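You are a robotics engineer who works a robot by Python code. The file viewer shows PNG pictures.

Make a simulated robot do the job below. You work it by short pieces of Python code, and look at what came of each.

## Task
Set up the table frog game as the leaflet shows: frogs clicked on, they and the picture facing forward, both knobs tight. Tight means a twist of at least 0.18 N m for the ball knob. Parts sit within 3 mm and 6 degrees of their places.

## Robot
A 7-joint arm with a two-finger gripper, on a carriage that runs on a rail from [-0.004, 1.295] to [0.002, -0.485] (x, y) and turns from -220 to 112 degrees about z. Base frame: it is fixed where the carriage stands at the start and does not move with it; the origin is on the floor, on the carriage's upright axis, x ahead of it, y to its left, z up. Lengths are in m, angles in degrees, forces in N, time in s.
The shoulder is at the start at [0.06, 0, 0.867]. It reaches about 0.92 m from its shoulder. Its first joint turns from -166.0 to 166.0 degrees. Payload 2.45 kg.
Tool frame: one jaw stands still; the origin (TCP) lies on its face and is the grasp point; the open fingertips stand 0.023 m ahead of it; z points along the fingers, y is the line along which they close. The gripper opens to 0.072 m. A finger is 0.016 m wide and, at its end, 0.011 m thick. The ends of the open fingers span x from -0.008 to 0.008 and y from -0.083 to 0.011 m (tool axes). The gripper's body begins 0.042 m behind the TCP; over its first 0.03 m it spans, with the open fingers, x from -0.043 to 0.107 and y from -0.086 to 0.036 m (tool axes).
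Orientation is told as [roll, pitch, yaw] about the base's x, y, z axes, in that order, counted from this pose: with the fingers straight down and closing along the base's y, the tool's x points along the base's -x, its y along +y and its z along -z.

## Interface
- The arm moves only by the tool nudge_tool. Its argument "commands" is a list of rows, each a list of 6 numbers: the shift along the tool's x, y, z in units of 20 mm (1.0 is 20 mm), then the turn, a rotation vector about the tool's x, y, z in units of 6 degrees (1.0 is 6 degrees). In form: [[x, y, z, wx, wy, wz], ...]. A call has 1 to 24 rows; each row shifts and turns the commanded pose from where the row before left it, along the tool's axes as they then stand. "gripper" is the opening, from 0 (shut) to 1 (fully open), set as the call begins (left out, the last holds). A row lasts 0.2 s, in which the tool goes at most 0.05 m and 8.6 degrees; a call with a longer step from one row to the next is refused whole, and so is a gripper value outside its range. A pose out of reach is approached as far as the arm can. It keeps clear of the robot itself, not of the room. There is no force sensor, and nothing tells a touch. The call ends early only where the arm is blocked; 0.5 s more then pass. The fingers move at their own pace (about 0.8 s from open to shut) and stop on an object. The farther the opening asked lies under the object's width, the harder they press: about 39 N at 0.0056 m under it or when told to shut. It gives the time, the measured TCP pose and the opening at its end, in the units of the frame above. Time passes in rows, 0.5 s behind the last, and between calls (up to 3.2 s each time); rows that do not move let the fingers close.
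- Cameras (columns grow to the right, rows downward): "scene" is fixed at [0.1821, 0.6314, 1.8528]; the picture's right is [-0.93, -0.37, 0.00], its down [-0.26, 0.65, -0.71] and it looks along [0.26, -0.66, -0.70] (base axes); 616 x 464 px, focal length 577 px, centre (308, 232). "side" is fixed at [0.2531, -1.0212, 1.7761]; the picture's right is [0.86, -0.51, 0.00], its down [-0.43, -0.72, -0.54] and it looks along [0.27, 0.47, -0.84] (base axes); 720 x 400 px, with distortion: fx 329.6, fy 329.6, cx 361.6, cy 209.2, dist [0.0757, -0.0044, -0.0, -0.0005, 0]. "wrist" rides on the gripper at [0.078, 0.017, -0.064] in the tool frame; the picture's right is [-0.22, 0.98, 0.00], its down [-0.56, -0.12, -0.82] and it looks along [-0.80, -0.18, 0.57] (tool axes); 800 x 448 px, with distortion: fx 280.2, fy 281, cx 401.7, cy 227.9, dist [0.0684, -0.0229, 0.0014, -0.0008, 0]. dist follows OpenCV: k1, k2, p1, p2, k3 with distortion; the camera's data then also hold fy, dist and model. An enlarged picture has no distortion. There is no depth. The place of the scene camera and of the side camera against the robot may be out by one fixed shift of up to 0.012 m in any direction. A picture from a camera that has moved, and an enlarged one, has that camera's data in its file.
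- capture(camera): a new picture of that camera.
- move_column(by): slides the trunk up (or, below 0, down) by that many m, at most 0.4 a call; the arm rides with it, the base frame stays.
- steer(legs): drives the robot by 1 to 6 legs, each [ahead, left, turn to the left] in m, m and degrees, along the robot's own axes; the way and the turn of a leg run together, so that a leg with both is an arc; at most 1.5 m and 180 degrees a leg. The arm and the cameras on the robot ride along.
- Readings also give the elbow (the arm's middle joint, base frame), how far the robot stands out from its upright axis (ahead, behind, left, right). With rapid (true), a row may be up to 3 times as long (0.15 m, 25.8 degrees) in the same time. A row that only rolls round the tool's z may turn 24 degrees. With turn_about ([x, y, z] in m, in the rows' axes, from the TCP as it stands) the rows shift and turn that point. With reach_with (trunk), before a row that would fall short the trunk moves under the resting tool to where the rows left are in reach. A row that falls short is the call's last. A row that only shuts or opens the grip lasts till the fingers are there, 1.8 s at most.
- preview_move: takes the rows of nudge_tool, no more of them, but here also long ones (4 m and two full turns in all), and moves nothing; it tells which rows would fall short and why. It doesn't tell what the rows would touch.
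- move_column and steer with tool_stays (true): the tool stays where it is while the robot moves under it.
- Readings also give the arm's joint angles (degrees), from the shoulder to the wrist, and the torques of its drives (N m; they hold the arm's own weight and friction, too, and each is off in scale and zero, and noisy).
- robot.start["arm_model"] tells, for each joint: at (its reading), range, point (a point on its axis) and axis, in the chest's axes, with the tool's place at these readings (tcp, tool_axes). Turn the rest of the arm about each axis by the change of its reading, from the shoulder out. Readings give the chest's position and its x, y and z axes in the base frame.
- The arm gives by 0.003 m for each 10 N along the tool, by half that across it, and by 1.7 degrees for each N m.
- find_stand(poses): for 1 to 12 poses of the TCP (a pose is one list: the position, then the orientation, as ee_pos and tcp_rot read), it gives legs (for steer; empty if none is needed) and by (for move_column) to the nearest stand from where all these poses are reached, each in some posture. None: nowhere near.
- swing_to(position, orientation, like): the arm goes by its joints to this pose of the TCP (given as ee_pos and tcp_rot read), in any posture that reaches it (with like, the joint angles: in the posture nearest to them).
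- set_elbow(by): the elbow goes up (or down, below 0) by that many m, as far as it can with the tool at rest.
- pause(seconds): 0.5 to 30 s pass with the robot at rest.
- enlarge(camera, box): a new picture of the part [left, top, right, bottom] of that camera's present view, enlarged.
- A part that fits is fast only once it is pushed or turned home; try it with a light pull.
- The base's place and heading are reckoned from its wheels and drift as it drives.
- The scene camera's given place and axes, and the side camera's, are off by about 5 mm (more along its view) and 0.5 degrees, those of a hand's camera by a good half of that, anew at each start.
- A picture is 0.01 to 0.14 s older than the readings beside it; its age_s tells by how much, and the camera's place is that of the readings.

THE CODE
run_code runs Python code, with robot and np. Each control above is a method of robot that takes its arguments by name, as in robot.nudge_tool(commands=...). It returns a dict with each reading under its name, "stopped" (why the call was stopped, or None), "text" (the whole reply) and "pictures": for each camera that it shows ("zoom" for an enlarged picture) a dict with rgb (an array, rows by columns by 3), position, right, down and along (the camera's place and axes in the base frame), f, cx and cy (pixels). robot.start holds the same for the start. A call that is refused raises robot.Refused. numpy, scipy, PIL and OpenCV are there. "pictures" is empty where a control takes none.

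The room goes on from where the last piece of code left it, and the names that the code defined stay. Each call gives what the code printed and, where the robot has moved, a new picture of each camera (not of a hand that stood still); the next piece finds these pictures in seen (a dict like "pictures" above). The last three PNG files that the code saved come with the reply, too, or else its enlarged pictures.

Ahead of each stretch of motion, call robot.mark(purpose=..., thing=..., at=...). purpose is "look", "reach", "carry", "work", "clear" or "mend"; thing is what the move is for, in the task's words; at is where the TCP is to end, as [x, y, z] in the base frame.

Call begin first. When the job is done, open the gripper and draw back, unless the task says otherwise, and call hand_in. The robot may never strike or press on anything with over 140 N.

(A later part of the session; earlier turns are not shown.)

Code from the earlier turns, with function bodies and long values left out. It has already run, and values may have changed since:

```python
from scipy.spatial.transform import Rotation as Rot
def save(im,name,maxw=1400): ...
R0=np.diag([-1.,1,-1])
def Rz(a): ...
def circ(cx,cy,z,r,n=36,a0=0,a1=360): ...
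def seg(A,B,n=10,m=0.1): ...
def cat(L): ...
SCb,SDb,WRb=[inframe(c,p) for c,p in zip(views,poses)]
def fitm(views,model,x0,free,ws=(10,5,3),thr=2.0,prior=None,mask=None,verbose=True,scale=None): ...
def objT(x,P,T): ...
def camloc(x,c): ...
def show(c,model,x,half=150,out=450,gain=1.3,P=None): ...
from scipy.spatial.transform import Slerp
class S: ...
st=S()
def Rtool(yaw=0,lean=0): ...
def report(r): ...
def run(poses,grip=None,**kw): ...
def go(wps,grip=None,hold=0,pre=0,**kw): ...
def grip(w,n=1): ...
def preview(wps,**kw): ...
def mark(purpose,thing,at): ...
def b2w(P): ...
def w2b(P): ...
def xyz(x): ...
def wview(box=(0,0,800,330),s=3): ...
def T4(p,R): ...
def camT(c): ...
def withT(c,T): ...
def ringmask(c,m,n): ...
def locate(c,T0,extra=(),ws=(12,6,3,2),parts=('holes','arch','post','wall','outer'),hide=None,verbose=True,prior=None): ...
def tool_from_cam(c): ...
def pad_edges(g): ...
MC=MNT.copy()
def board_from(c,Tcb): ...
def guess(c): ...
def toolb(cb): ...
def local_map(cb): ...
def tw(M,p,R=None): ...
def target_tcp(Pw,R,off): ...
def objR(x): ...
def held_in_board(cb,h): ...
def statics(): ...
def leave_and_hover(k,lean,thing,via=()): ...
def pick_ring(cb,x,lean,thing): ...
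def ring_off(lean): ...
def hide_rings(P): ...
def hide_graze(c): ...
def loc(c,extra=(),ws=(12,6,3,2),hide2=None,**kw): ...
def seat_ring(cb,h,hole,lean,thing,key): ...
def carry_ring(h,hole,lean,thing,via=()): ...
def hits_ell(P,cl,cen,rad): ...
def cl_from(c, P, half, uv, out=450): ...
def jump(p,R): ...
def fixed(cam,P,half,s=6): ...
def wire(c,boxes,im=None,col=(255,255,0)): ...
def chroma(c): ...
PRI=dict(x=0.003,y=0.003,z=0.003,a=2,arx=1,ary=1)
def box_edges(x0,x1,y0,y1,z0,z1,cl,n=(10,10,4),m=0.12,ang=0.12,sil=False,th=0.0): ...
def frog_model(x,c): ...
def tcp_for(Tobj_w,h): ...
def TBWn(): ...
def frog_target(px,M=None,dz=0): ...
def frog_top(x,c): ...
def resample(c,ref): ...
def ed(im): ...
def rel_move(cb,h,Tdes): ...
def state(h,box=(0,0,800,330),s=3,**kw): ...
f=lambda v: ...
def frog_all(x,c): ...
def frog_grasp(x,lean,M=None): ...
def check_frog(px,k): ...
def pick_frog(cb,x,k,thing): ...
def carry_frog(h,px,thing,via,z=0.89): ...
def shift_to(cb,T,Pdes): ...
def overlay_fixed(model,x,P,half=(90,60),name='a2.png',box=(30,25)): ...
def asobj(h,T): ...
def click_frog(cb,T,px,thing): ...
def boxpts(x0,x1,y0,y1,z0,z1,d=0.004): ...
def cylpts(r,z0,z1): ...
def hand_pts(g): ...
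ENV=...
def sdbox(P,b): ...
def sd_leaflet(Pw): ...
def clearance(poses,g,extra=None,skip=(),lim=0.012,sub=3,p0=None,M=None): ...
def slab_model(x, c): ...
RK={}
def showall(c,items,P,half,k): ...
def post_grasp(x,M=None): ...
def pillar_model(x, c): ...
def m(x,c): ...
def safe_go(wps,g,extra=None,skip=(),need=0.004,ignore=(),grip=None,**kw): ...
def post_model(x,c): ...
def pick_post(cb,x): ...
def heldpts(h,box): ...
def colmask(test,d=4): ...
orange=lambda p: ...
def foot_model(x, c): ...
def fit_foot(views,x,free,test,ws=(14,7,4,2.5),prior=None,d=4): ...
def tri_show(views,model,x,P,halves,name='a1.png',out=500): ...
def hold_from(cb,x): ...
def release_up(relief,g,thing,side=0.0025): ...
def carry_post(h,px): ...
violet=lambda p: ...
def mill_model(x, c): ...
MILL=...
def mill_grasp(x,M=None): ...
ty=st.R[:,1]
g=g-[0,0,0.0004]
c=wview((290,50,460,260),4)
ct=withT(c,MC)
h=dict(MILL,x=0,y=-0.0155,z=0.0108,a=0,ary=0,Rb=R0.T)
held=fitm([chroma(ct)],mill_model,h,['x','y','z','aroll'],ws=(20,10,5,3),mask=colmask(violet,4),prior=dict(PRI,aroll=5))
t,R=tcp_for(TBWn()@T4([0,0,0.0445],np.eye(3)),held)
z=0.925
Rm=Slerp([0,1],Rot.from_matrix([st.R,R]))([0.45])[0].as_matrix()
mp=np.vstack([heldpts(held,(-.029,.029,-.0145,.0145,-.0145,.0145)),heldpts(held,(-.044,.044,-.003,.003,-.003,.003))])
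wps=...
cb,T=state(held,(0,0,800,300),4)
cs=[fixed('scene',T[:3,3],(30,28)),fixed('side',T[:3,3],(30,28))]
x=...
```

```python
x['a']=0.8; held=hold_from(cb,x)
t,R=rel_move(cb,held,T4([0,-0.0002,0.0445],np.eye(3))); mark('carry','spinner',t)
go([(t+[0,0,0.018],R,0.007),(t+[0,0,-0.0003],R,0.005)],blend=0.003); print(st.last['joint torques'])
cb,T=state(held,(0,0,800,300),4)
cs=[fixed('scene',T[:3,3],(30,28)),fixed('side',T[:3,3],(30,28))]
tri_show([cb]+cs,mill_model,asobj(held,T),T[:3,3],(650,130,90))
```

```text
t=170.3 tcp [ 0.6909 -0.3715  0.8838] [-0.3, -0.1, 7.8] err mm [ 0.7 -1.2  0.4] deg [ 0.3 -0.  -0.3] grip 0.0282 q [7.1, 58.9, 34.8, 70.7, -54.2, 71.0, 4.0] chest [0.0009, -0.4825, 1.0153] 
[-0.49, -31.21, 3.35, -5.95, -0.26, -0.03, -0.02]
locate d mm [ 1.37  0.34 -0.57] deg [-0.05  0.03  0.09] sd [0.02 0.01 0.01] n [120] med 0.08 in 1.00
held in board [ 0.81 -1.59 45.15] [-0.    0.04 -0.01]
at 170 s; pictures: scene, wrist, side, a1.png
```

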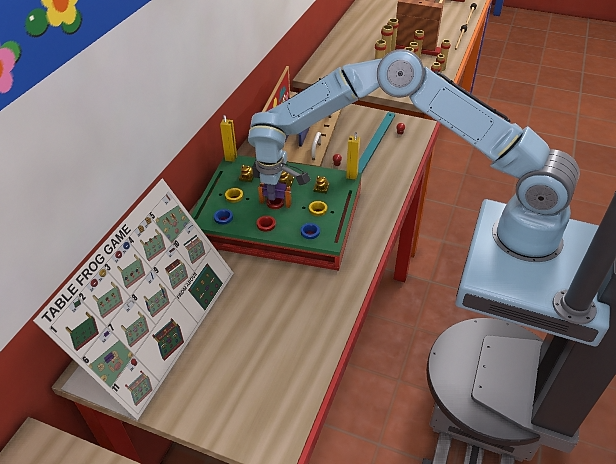

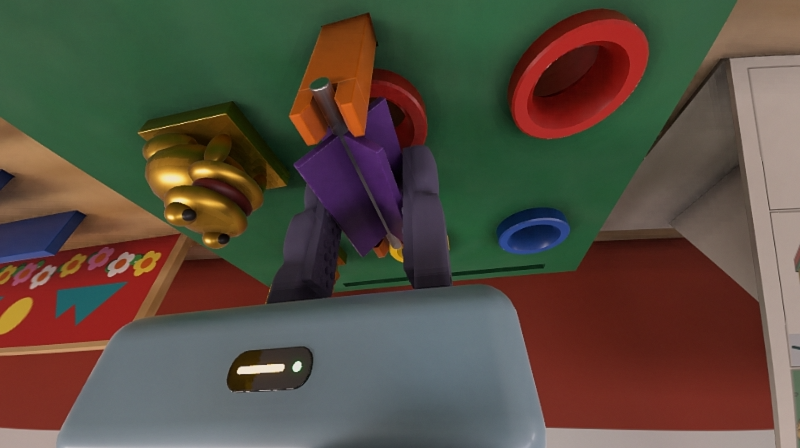

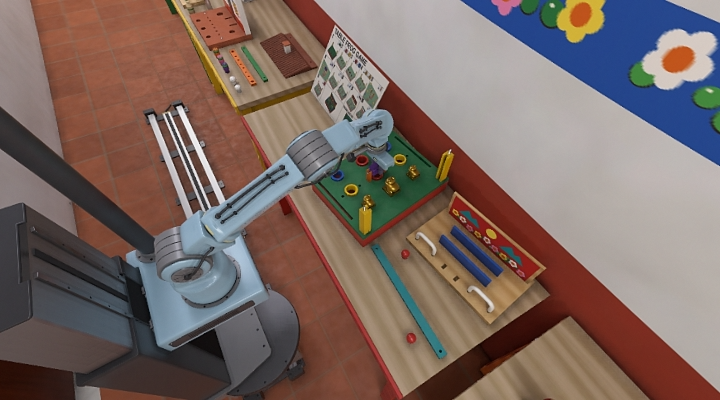

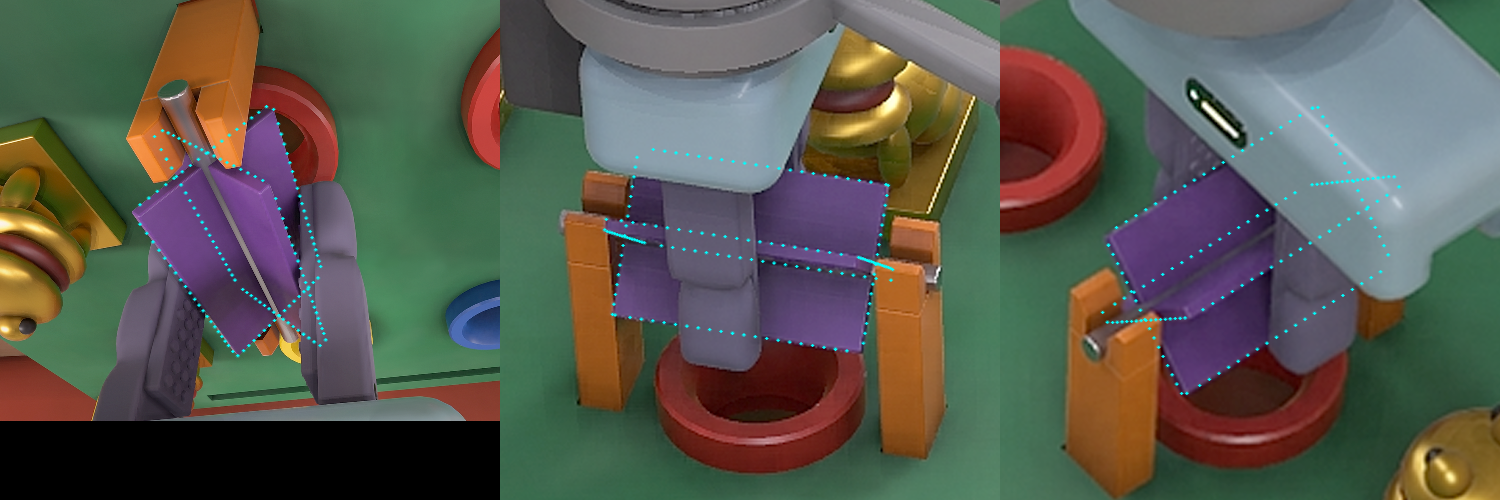

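```python
t=shift_to(cb,T,[0.0002,-0.0002,0.0446]); go([(t,None,0.002)])
mark('clear','spinner',t+[0,0,0.06]); grip(0.046)
ENV['mill']=(-.029,.029,-.019,.019,.025,.064); ENV['axle']=(-.044,.044,-.003,.003,.041,.048)
def tube(Cs,Ts,r,cl):
    """silhouette points of a tube with centre points Cs, tangents Ts"""
    d=cl-Cs; d=d-(d*Ts).sum(1,keepdims=True)*Ts; D=np.linalg.norm(d,axis=1,keepdims=True); d=d/D; n=np.cross(Ts,d); s=r/D; cc=np.sqrt(np.clip(1-s*s,0,1))
    return np.vstack([Cs+r*(n*cc+d*s),Cs+r*(-n*cc+d*s)]),np.vstack([Ts,Ts])
def arch_model(x,c):
    # origin: midway between the legs at the shoulder where the pins begin; local x along the span
    cl=camloc(x,c); w=x['w']; H=x['H']; b=x['b']; L=[]
    for s in (-1,1):
        L.append(tube(*seg([s*w,0,0],[s*w,0,H-b],12,0.12),x['r'],cl))
        a=np.radians(np.linspace(8,82,8)); C=np.stack([s*(w-b+b*np.cos(a)),0*a,H-b+b*np.sin(a)],1); Tn=np.stack([-s*np.sin(a),0*a,np.cos(a)],1); L.append(tube(C,Tn,x['r'],cl))
    L.append(tube(*seg([-w+b,0,H],[w-b,0,H],14,0.05),x['r'],cl))
    P,T=cat(L); V=np.ones(len(P),bool)
    for s in (-1,1):
        Q,Tq=circ(s*w,0,0,x['r'],24); d=cl-Q; P=np.vstack([P,Q]);T=np.vstack([T,Tq]); V=np.r_[V,((Q-[s*w,0,0])[:,:2]*d[:,:2]).sum(1)>0.35*x['r']*np.linalg.norm(d[:,:2],axis=1)]
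    return objT(x,P,T)+(V,)
white=lambda p:(p[:,2]>0.85*p[:,0])&(p[:,2]<1.25*p[:,0])&(p[:,1]>0.8*p[:,0])&(p[:,1]<1.12*p[:,0])
def simplemask(test,d=4):
    def f(c,m,n):
        im=c['rgb']; H,W=im.shape[:2]; res=[]
        for sg in (-1,1):
            q=np.clip((m+sg*d*n).astype(int),0,[W-1,H-1]); res.append(im[q[:,1],q[:,0]].astype(float))
        return test(res[0])^test(res[1])
    return f
for k,y in (('arch1',-0.3055),('arch2',-0.5355)):
    x=dict(x=-0.0405,y=y,z=-0.046,a=89.65,arx=0,ary=0,w=0.038,H=0.040,b=0.016,r=0.0055)
    vs=[chroma(SCb),chroma(SDb)]
    x=fitm(vs,arch_model,x,['x','y','z','H'],ws=(12,8,5),mask=simplemask(white,3),prior=dict(PRI,H=0.005),verbose=False)
    RK[k]=fitm(vs,arch_model,x,['x','y','z','a','ary','w','H','b','r'],ws=(5,3,2),mask=simplemask(white,3),prior=dict(PRI,H=0.005,b=0.005))
save(np.vstack([np.hstack([show(c,arch_model,RK[k],h,550,P=xyz(RK[k])+[0,0,0.02]) for c,h in zip((SCb,SDb),(110,110))]) for k in ('arch1','arch2')]),'a1.png')
```

```text
t=170.9 tcp [ 0.69   -0.37    0.8836] [-0.4, -0.3, 7.8] err mm [ 0.6 -1.   0.8] deg [ 0.4 -0.2 -0.3] grip 0.0282 q [7.1, 58.7, 34.7, 71.2, -54.2, 70.7, 4.4] chest [0.0007, -0.4826, 1.0153] 
t=171.7 tcp [ 0.6908 -0.3698  0.8828] [0.1, -0.1, 7.7] err mm [ 1.4 -0.8 -0. ] deg [-0.1 -0.  -0.2] grip 0.0458 q [7.2, 59.0, 34.9, 70.9, -53.9, 70.8, 4.1] chest [0.0009, -0.4825, 1.0152] 
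x=-40.12(0.04) y=-306.33(0.04) z=-41.58(0.07) a=89.60(0.04) ary=-0.35(0.11) w=37.98(0.04) H=39.58(0.15) b=19.97(0.23) r=6.03(0.02) | n [90, 77] med 0.11 in 0.99
x=-41.61(0.07) y=-536.53(0.06) z=-41.66(0.10) a=89.46(0.05) ary=-0.04(0.15) w=37.84(0.07) H=39.21(0.18) b=19.84(0.24) r=6.03(0.02) | n [72, 65] med 0.19 in 0.99
at 172 s; pictures: scene, wrist, side, a1.png
```

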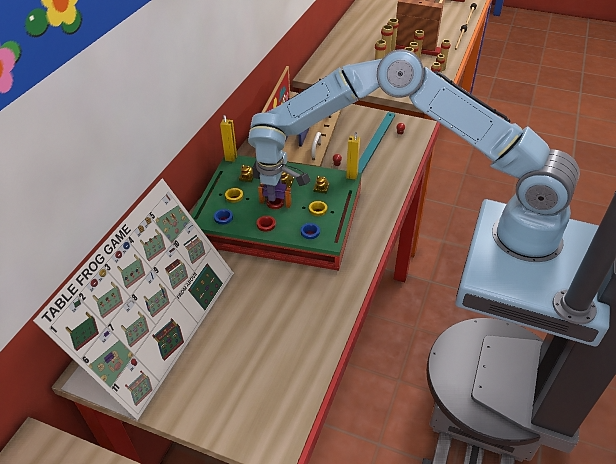

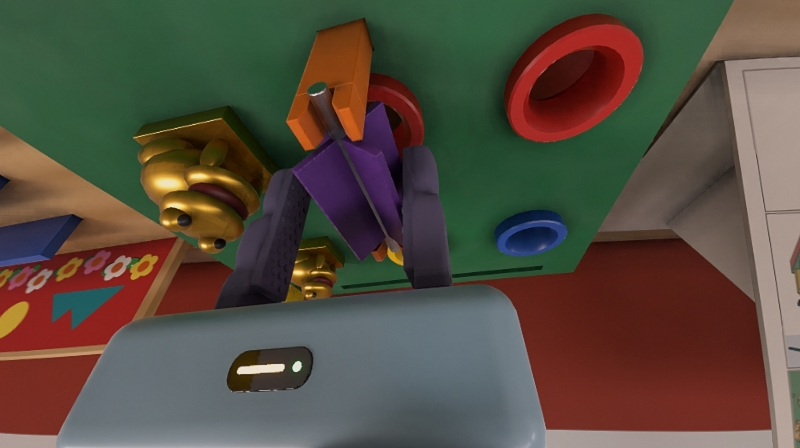

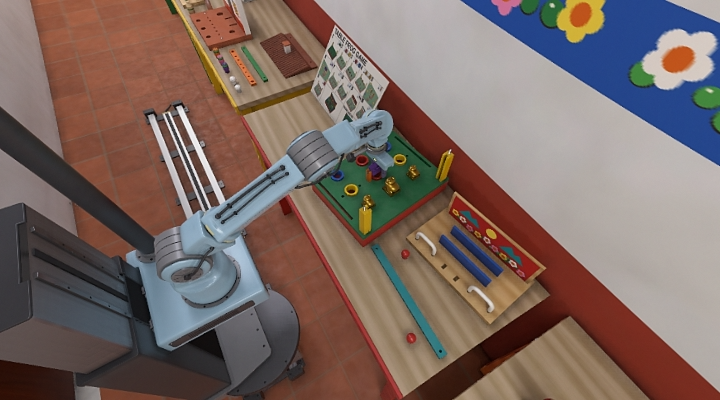

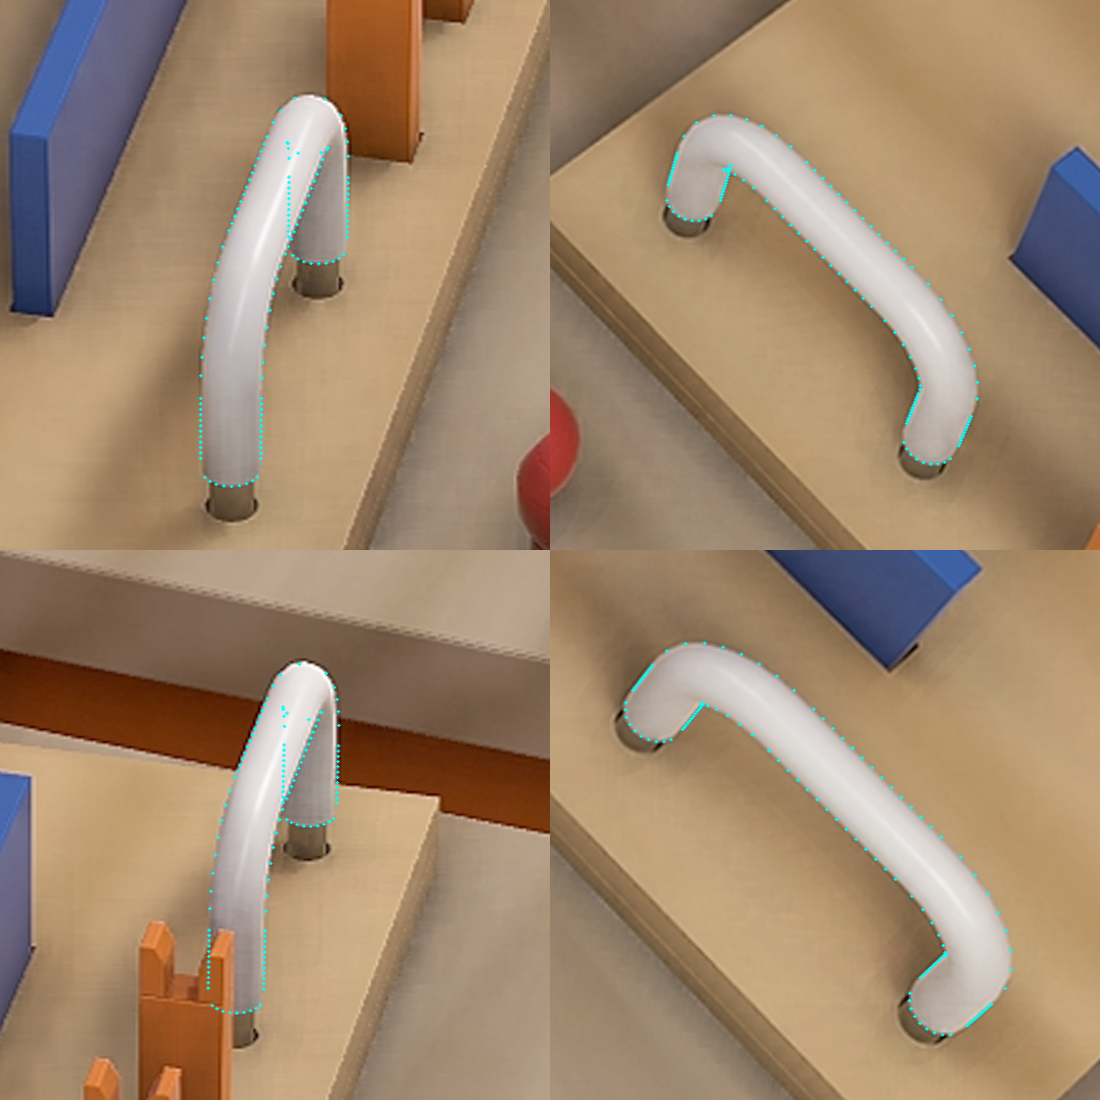

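```python
for k in ('arch1','arch2'): RK[k].update(w=0.038,H=0.0396,b=0.020,r=0.006,ary=0,arx=0,a=89.6)
ENV['arch1']=(-.0465,-.034,-.3505,-.262,-.052,.004); ENV['arch2']=(-.048,-.0355,-.581,-.492,-.052,.004)
def arch_grasp(x,lean,M=None,zt=0.0135):
    M=TBWn() if M is None else M
    yaw=x['a']+np.degrees(np.arctan2(M[1,0],M[0,0])); R=Rtool(yaw,lean)
    return tw(M,xyz(x)+[0,0,x['H']])[0]-R@[0,-0.0085,zt],R
g,R=arch_grasp(RK['arch1'],15); g=g+[0,-0.0015,-0.001]; mark('reach','arch',g)
ty=st.R[:,1]; Rm=Slerp([0,1],Rot.from_matrix([st.R,R]))([0.55])[0].as_matrix()
wps=[(st.p+0.0075*ty+[0,0,0.002],None,0.006,0.001),(np.r_[(st.p+0.008*ty)[:2],0.94],None,0.03,0.012),(np.r_[b2w([-0.01,-0.14,0])[:2],0.945],Rm),(g+[0,0.01,0.075],R),(g+[0,0,0.028],R,0.025)]
safe_go(wps,0.046,ignore=[('fix','mill')])
c=wview((100,0,600,290),4); cb=withT(c,guess(c))
x=dict(RK['arch1']); x['y']-=0.002
x=fitm([chroma(cb)],arch_model,x,['x','y','z','a'],ws=(25,12,6,3),mask=simplemask(white,4),prior=PRI); print(xyz(x)-xyz(RK['arch1']))
save(show(cb,arch_model,x,450,700,P=xyz(x)+[0,0,0.02]),'a1.png')
cs=[fixed('scene',[0,0,0.045],(30,28))]
xm=fitm([chroma(v) for v in cs],mill_model,dict(MILL,x=0,y=0,z=0.0445,a=0),['x','z','aroll'],ws=(10,6,4,3),mask=colmask(violet,3),prior=dict(PRI,aroll=20))
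save(show(cs[0],mill_model,xm,130,500),'a2.png')
```

```text
clearance: fix-mill -5.3@1, mov-mill 6.2@3, fix-arch1 9.9@18, fix-axle 10.7@1 | rows 18
18 rows: every row is in reach
t=175.8 tcp [ 0.6884 -0.6999  0.8677] [-0.1, -14.9, 98.0] err mm [ 0.2 -2.1  0.6] deg [ 0.1  0.1 -0.1] grip 0.0458 q [40.4, 71.8, 49.8, 53.6, -60.4, 88.8, -128.7] chest [0.001, -0.4832, 1.0164] 
numpy/_core/fromnumeric.py:3860: RuntimeWarning: Mean of empty slice.
  return _methods._mean(a, axis=axis, dtype=dtype,
numpy/_core/_methods.py:144: RuntimeWarning: invalid value encountered in scalar divide
  ret = ret.dtype.type(ret / rcount)
x=-40.12(0.90) y=-308.33(0.90) z=-41.58(0.90) a=89.60(0.60) | n [0] med nan in nan
[ 0.    -0.002  0.   ]
x=0.64(0.07) z=44.97(0.04) aroll=-1.30(0.23) | n [80] med 0.28 in 0.89
at 176 s; pictures: scene, wrist, side, a1.png, a2.png
```

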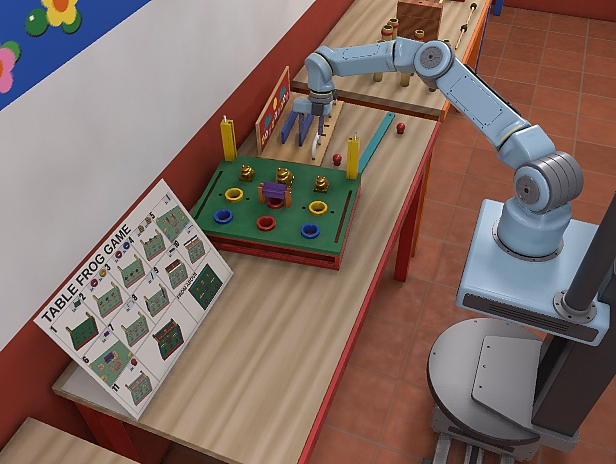

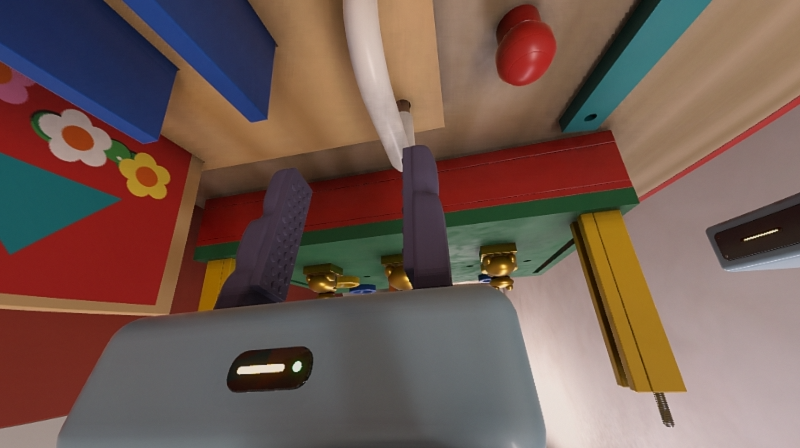

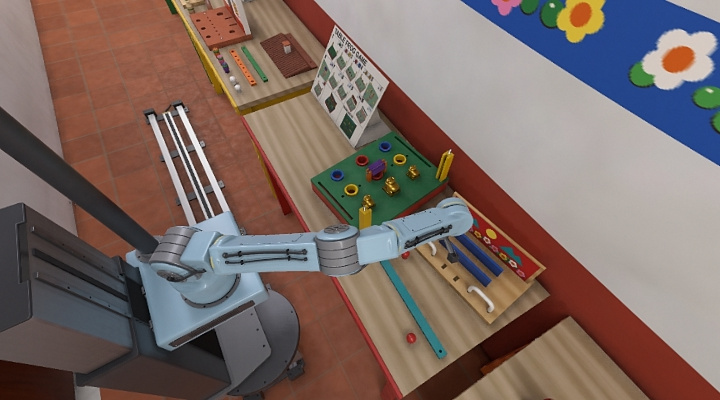

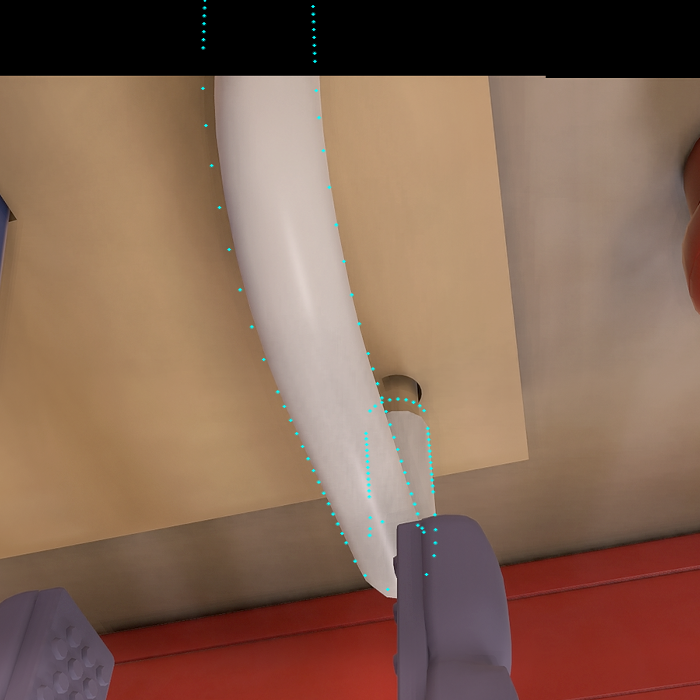

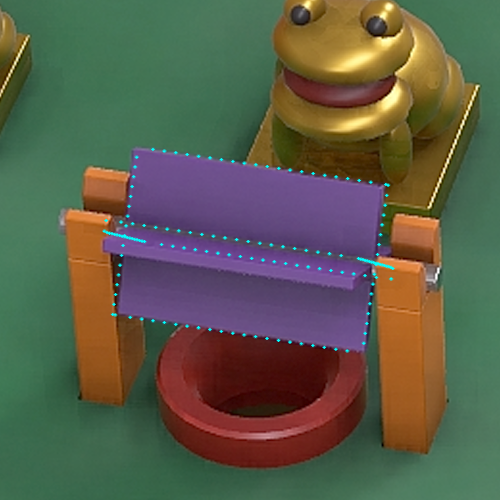

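```python
white=lambda p:(p[:,2]>0.72*p[:,0])&(p[:,2]<1.25*p[:,0])&(p[:,1]>0.8*p[:,0])&(p[:,1]<1.12*p[:,0])
x=dict(RK['arch1']); x['y']+=0.001
x=fitm([chroma(cb)],arch_model,x,['x','y','z'],ws=(25,12,6,3),mask=simplemask(white,4),prior=PRI); print(xyz(x)-xyz(RK['arch1']))
save(show(cb,arch_model,x,450,600,P=xyz(x)+[0,0,0.02]),'a1.png')
assert np.abs(xyz(x)-xyz(RK['arch1'])).max()<0.004
def pick_arch(cb,x,lean,zt=0.0135):
    g,R=arch_grasp(x,lean,local_map(cb),zt); mark('reach','arch',g)
    go([(g+[0,0,0.018],R,0.012),(g,R,0.010)],blend=0.003)
    run([(g-0.0014*R[:,1],R)],0.004)
    c=wview((280,0,470,260),4); ct=withT(c,MC); Rg=Rtool(0,lean).T
    o=np.array([0,-0.0068,zt])+Rg@[0,0,-x['H']]
    h=dict(x,x=o[0],y=o[1],z=o[2],a=0,Rb=Rg)
    h=fitm([chroma(ct)],arch_model,h,['x','y','z','arx'],ws=(20,10,5,3),mask=simplemask(white,4),prior=PRI); print(o)
    save(show(ct,arch_model,h,(380,520),700,P=xyz(h)+Rg@[0,0,0.025]),'a2.png'); return h
held=pick_arch(cb,x,15)
```

```text
x=-39.63(0.02) y=-303.59(0.10) z=-43.28(0.09) | n [55] med 0.25 in 0.93
[ 0.0005  0.0027 -0.0017]
t=176.9 tcp [ 0.6867 -0.6939  0.8375] [0.0, -14.9, 98.0] err mm [ 0.9 -0.4 -0.8] deg [-0.   0.1 -0.1] grip 0.0458 q [40.8, 73.6, 49.4, 55.8, -60.0, 84.6, -126.3] chest [0.0011, -0.4832, 1.0164] 
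t=177.7 tcp [ 0.6876 -0.6936  0.8386] [-0.1, -14.9, 98.0] err mm [ 0.4 -0.3  0.3] deg [ 0.1  0.1 -0.1] grip 0.0109 q [40.5, 73.7, 49.3, 55.3, -60.1, 84.9, -126.5] chest [0.001, -0.4832, 1.0164] 
x=10.54(0.17) y=-7.29(0.06) z=51.12(0.20) arx=-0.66(0.06) | n [35] med 0.39 in 1.00
[ 0.0102 -0.0068  0.0518]
at 178 s; pictures: scene, wrist, side, a1.png, a2.png
```

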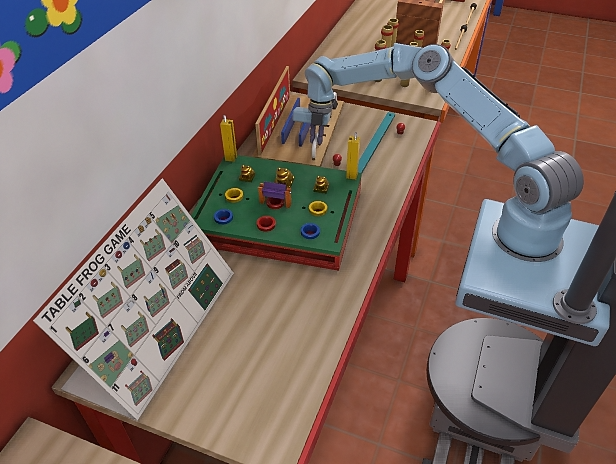

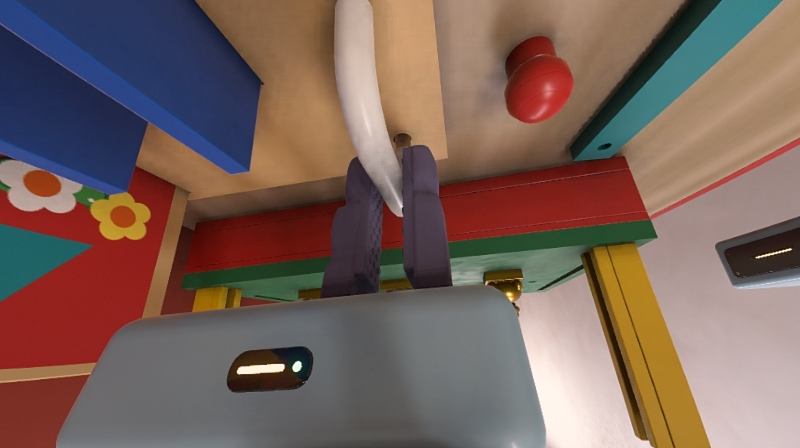

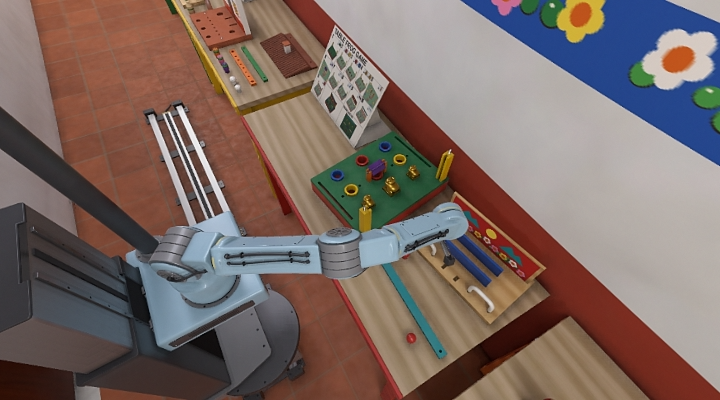

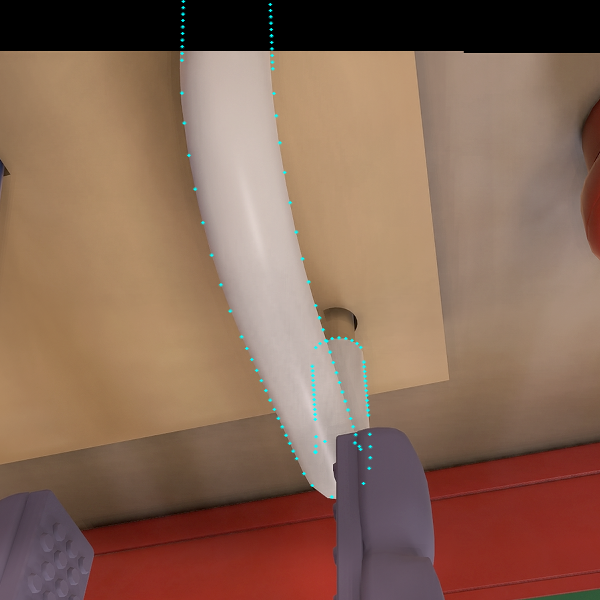

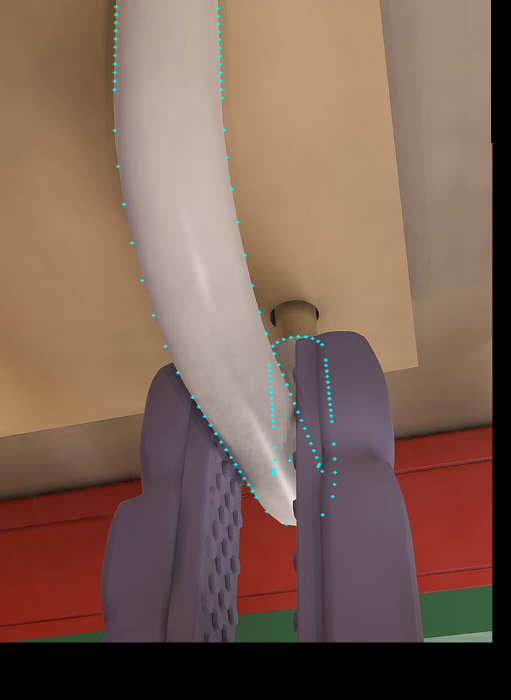

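```python
def archpts(h): return np.vstack([heldpts(h,(-.044,-.032,-.006,.006,-.019,.04)),heldpts(h,(.032,.044,-.006,.006,-.019,.04)),heldpts(h,(-.04,.04,-.006,.006,.034,.046))])
def carry_arch(h,px,z=0.968):
    t,R=tcp_for(TBWn()@T4([px,0,0.0],np.eye(3)),h); mark('carry','arch',t)
    Rm=Slerp([0,1],Rot.from_matrix([st.R,R]))([0.7])[0].as_matrix()
    wps=[(st.p+[0,0,0.018],None,0.008,0.002),(np.r_[st.p[:2],0.92],None),(np.r_[b2w([px*0.4,-0.15,0])[:2],z],Rm),(np.r_[t[:2]+[-0.004*np.sign(px),-0.02],z],R),(t+[0,0,0.030],R,0.025)]
    safe_go(wps,0.012,archpts(h),ignore=[('held','rack')],blend=0.025)
def fit_arch(cb,h,views=('scene','side')):
    T=held_in_board(cb,h); P=T[:3,3]+[0,0,0.01]; cs=[fixed(v,P,(36,30)) for v in views]
    e=Rot.from_matrix(T[:3,:3]).as_euler('xyz',degrees=True)
    x=dict(h,x=T[0,3],y=T[1,3],z=T[2,3],Rb=np.eye(3),a=e[2],arx=e[0],ary=e[1])
    def msk(c,m,n):
        im=c['rgb']; H,W=im.shape[:2]; res=[]
        for sg in (-1,1):
            q=np.clip((m+sg*3*n).astype(int),0,[W-1,H-1]); res.append(im[q[:,1],q[:,0]].astype(float))
        gr=lambda p:(p[:,1]>1.35*p[:,0])|(p[:,2]<0.4*p[:,0])
        wh=lambda p:(p[:,2]>0.72*p[:,0])&(p[:,1]<1.2*p[:,0])&(p[:,1]>0.8*p[:,0])
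        return (wh(res[0])&gr(res[1]))|(wh(res[1])&gr(res[0]))
    x=fitm([chroma(v) for v in [cb]+cs],arch_model,x,['x','y','z','a','arx','ary'],ws=(12,6,4,2.5),mask=msk,prior=PRI)
    tri_show([cb]+cs,arch_model,x,xyz(x)+[0,0,0.005],(600,130,95)); return x,cs
del ENV['arch1']
carry_arch(held,0.115)
cb,T=state(held,(0,0,800,300),4)
x,cs=fit_arch(cb,held)
```

```text
clearance: held-rack -9.1@1, held-ring10 8.1@19, held-table 9.4@1, held-board 11.0@19 | rows 19
19 rows: every row is in reach
t=181.9 tcp [ 0.8022 -0.3593  0.9109] [0.7, -14.9, 8.5] err mm [ 0.9  0.7 -0.3] deg [-0.1  0.1 -0.3] grip 0.0109 q [1.3, 68.1, 33.7, 43.1, -55.0, 71.2, -5.2] chest [0.0012, -0.4832, 1.0163] 
locate d mm [ 1.89 -0.06 -0.82] deg [0.12 0.02 0.22] sd [0.09 0.08 0.06] n [96] med 0.19 in 0.94
held in board [115.44   2.79  30.59] [0.19 0.06 0.36]
x=114.15(0.05) y=3.34(0.07) z=31.22(0.07) a=0.47(0.07) arx=0.59(0.07) ary=-0.08(0.10) | n [45, 104, 54] med 0.44 in 0.93
at 182 s; pictures: scene, wrist, side, a1.png
```

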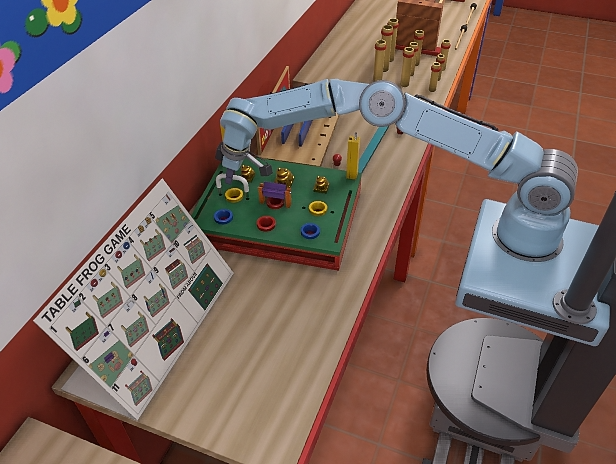

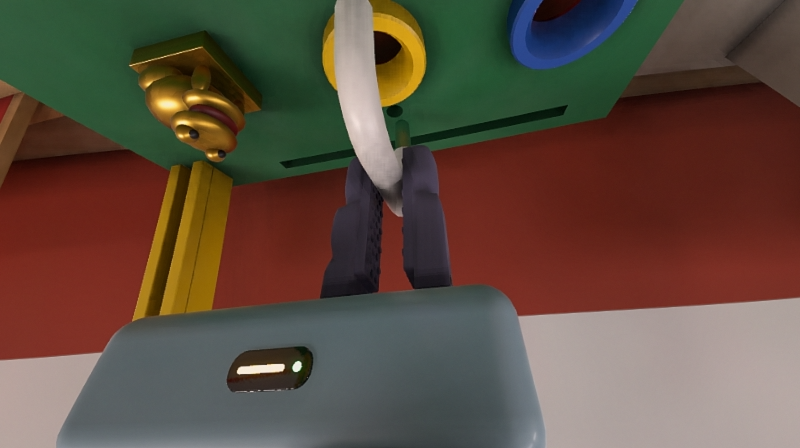

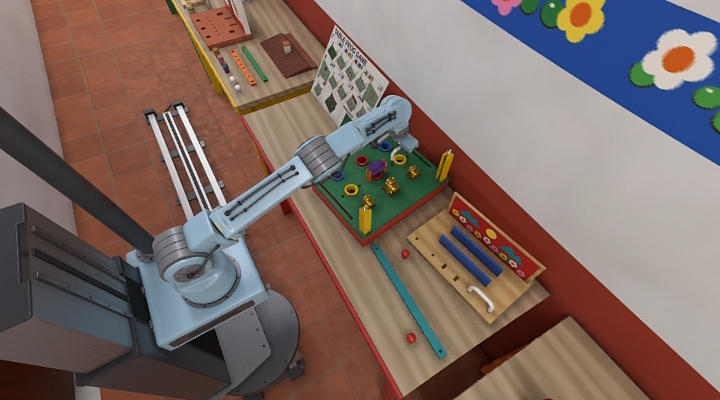

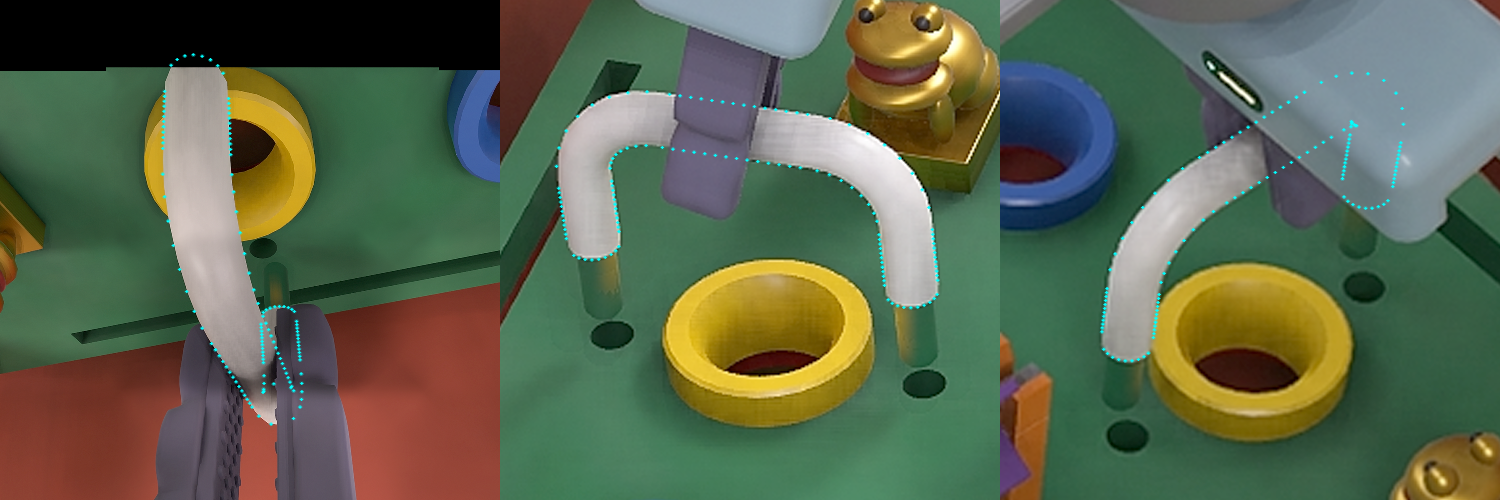

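```python
def pin_model(x,c):
    cl=camloc(x,c); L=[];V=[]
    for s in (-1,1):
        o=tube(*seg([s*x['w'],0,-x['Lp']+0.001],[s*x['w'],0,-0.006],12,0.05),x['rp'],cl); L.append(o); V.append(np.ones(24,bool))
        Q,Tq=circ(s*x['w'],0,-x['Lp'],x['rp']-0.0004,28); d=cl-Q; L.append((Q,Tq)); V.append(((Q-[s*x['w'],0,0])[:,:2]*d[:,:2]).sum(1)>0.4*x['rp']*np.linalg.norm(d[:,:2],axis=1))
    return objT(x,*cat(L))+(np.concatenate(V),)
xp=fitm([cb]+cs,pin_model,dict(x,Lp=0.020,rp=0.0045),['Lp'],ws=(8,4),thr=1.2)
xp=fitm([cb]+cs,pin_model,xp,['x','y','a','Lp','rp'],ws=(4,3,2),thr=1.2,prior=PRI)
tips=lambda x:(np.array([[-x['w'],0,-x['Lp']],[x['w'],0,-x['Lp']]])@objR(x).T+xyz(x))*1000
print(tips(xp),tips(dict(x,Lp=xp['Lp'])))
tri_show([cb]+cs,pin_model,xp,xyz(x)+[0,0,-0.012],(450,115,80))
```

```text
Lp=19.74(0.07) | n [34, 68, 59] med 0.58 in 0.82
x=114.18(0.04) y=3.34(0.03) a=0.51(0.03) Lp=19.93(0.05) rp=4.34(0.02) | n [35, 65, 51] med 0.30 in 0.96
[[ 76.2062   3.2064  11.2379]
 [152.2031   3.8862  11.345 ]] [[ 76.1801   3.2376  11.2382]
 [152.1776   3.854   11.3447]]
at 182 s; pictures: a1.png
```

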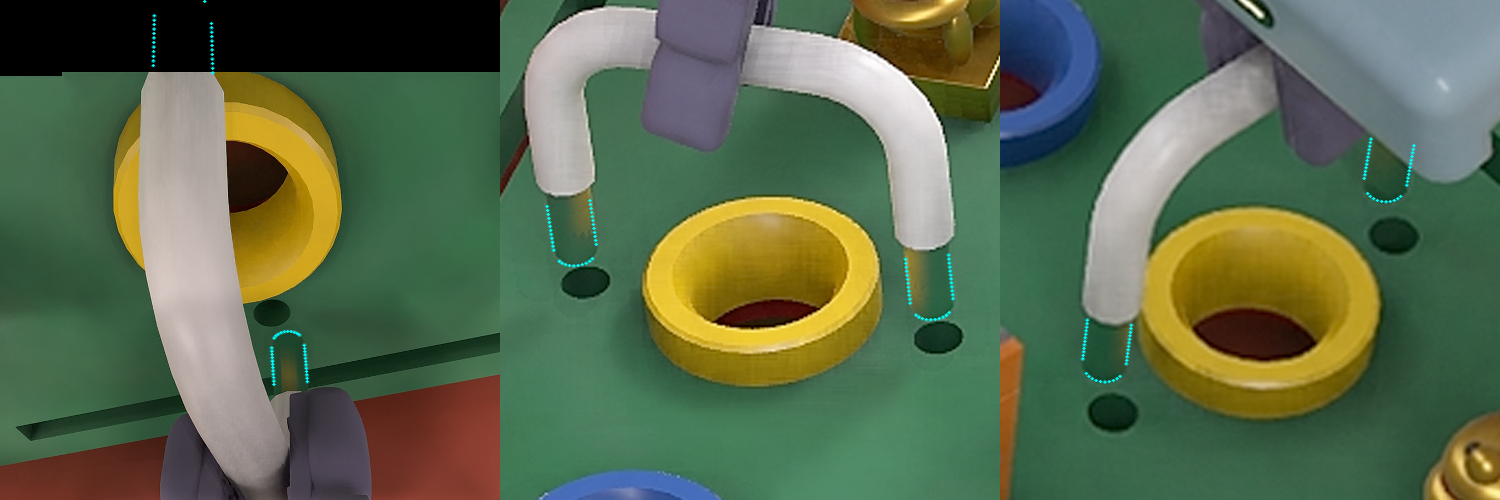

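```python
xp.update(Lp=0.020,rp=0.00435); held=hold_from(cb,xp)
t,R=rel_move(cb,held,T4([0.115,0,0.022],np.eye(3))); mark('carry','arch',t-[0,0,0.022])
go([(t+[0,0,0.004],R,0.005),(t,R,0.003)],blend=0.001)
cb,T=state(held,(0,0,800,300),4)
x,cs=fit_arch(cb,held); print(tips(x),tips(asobj(held,T)))
```

```text
t=182.9 tcp [ 0.8042 -0.3628  0.901 ] [0.3, -15.2, 8.0] err mm [ 1.6 -0.2 -0.9] deg [-0.3 -0.3 -0.2] grip 0.0109 q [1.3, 68.7, 33.2, 43.4, -55.1, 69.9, -4.2] chest [0.0011, -0.4832, 1.0163] 
locate d mm [1.78 0.13 0.81] deg [0.09 0.22 0.15] sd [0.09 0.07 0.06] n [90] med 0.19 in 0.93
held in board [115.15  -0.99  21.44] [ 0.18 -0.23  0.13]
x=114.94(0.05) y=-0.76(0.07) z=21.36(0.07) a=0.23(0.08) arx=0.39(0.08) ary=-0.42(0.11) | n [44, 106, 55] med 0.43 in 0.93
[[ 77.0836  -0.7735   1.0833]
 [153.081   -0.4748   1.6392]] [[ 77.2335  -1.0174   1.2801]
 [153.2327  -0.8425   1.5911]]
at 183 s; pictures: scene, wrist, side, a1.png
```

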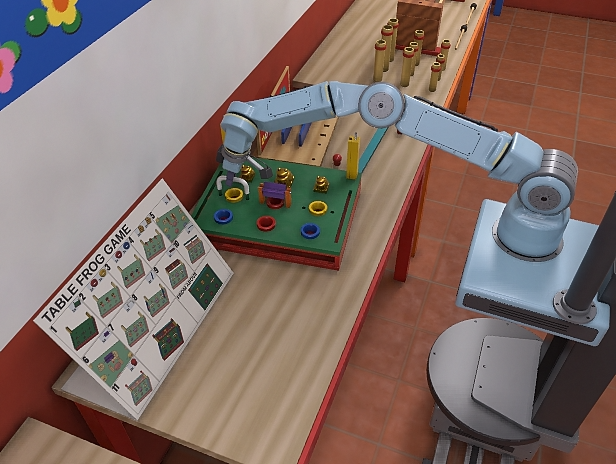

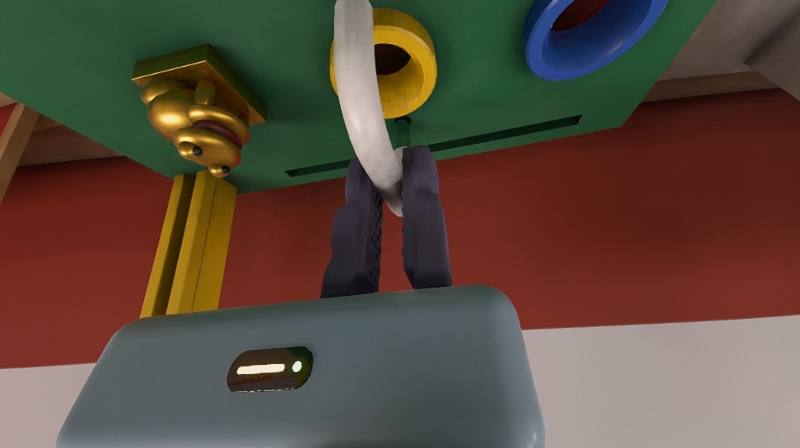

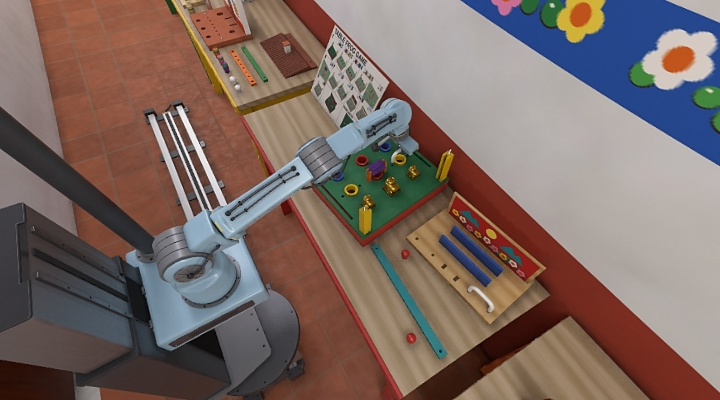

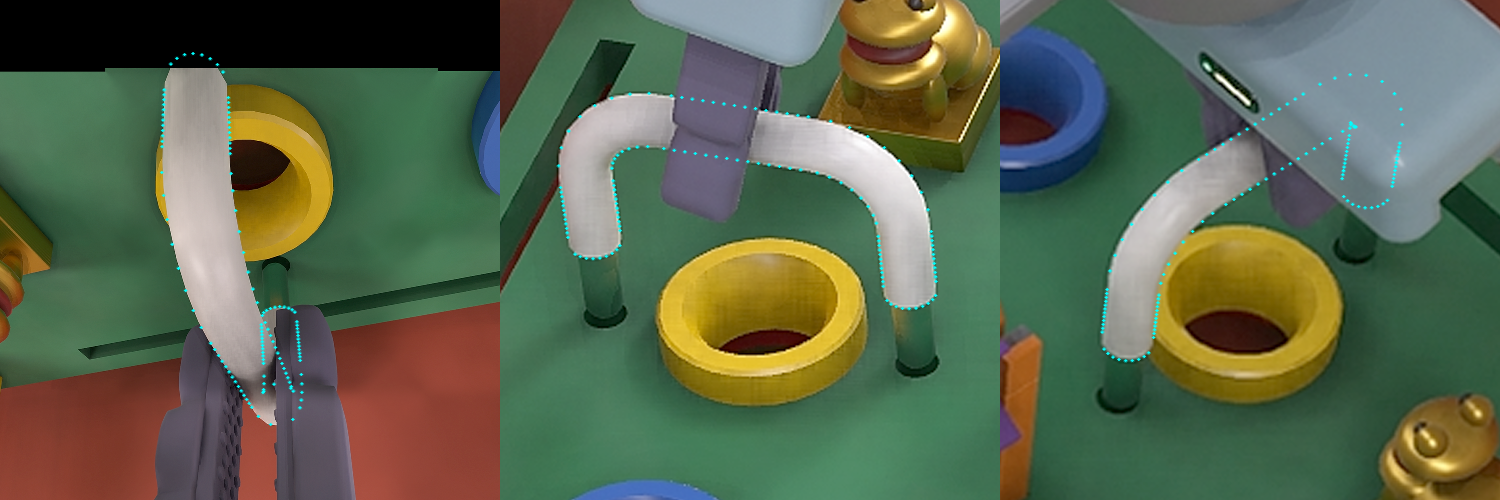

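```python
M=local_map(cb)[:3,:3]; p1=st.p+M@[-0.0001,0.0008,-0.0004]
go([(p1,None,0.002),(p1-[0,0,0.0045],None,0.0023)],blend=0); print(st.last['joint torques'])
cb,T=state(held,(0,0,800,300),4); print(tips(asobj(held,T)))
cs=[fixed('scene',T[:3,3],(30,25))]; save(show(cs[0],pin_model,asobj(held,T),115,600),'a1.png')
```

```text
t=184.0 tcp [ 0.8022 -0.3624  0.8967] [0.3, -15.2, 8.0] err mm [-0.2 -0.6 -0.3] deg [-0.3 -0.3 -0.2] grip 0.0109 q [1.4, 68.8, 33.2, 44.1, -55.1, 69.1, -3.5] chest [0.0011, -0.4832, 1.0162] 
[-0.4, -36.84, 2.58, -7.67, -0.27, -0.1, -0.07]
locate d mm [ 1.45  1.62 -2.44] deg [0.13 0.16 0.16] sd [0.06 0.06 0.04] n [83] med 0.15 in 0.98
held in board [114.37  -0.27  17.13] [ 0.21 -0.24  0.11]
[[ 76.4542  -0.2727  -3.028 ]
 [152.4534  -0.13    -2.7148]]
at 184 s; pictures: scene, wrist, side, a1.png
```

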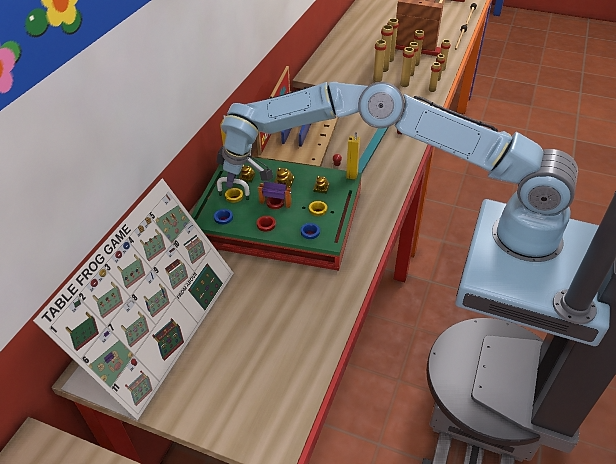

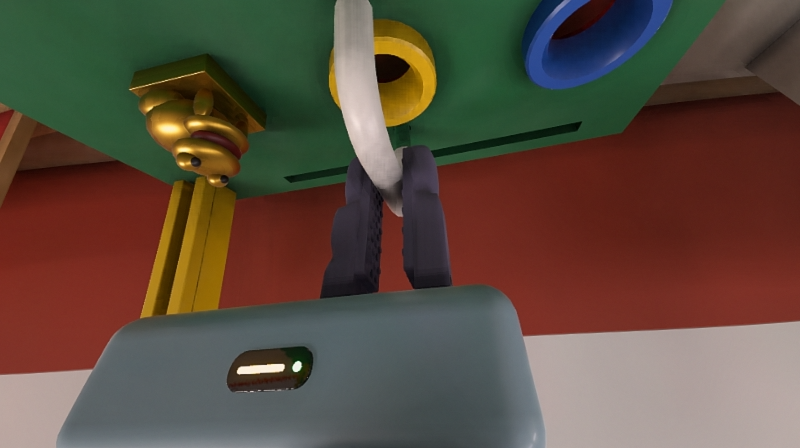

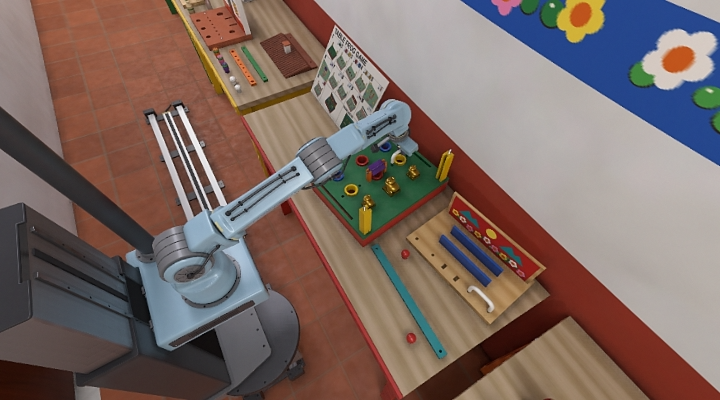

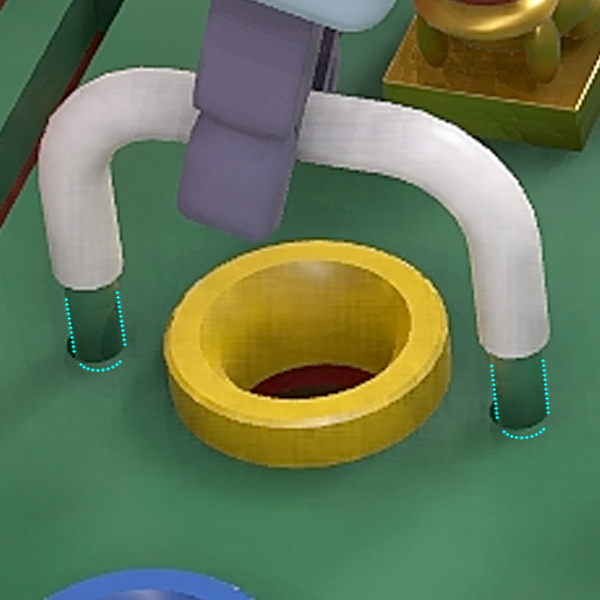

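```python
t=shift_to(cb,T,[0.115,0,0.004]); mark('work','arch',t)
clearance([(t-[0,0,0.005],st.R)],0.012,lim=0.02)
go([(t,None,0.005)]); print(st.last['joint torques'])
cb,T=state(held,(0,0,800,300),4)
x,cs=fit_arch(cb,held)
```

```text
clearance: cam-mill 15.3@1, mov-ring10 15.6@1, fix-ring10 15.6@1 | rows 1
t=185.0 tcp [ 0.8033 -0.3616  0.8853] [0.3, -15.1, 8.0] err mm [ 0.3 -0.   1.4] deg [-0.3 -0.2 -0.2] grip 0.0109 q [1.2, 69.8, 32.9, 43.6, -55.0, 68.4, -3.3] chest [0.0008, -0.4832, 1.0164] 
[0.04, -33.48, 2.37, -5.43, -0.19, -0.08, -0.02]
locate d mm [ 1.34  0.04 -1.72] deg [0.05 0.11 0.21] sd [0.09 0.07 0.05] n [82] med 0.16 in 0.96
held in board [115.49   0.35   6.4 ] [ 0.12 -0.22  0.01]
x=115.37(0.06) y=0.38(0.07) z=6.33(0.07) a=-0.00(0.07) arx=0.18(0.07) ary=-0.19(0.10) | n [49, 109, 54] med 0.46 in 0.98
at 185 s; pictures: scene, wrist, side, a1.png
```

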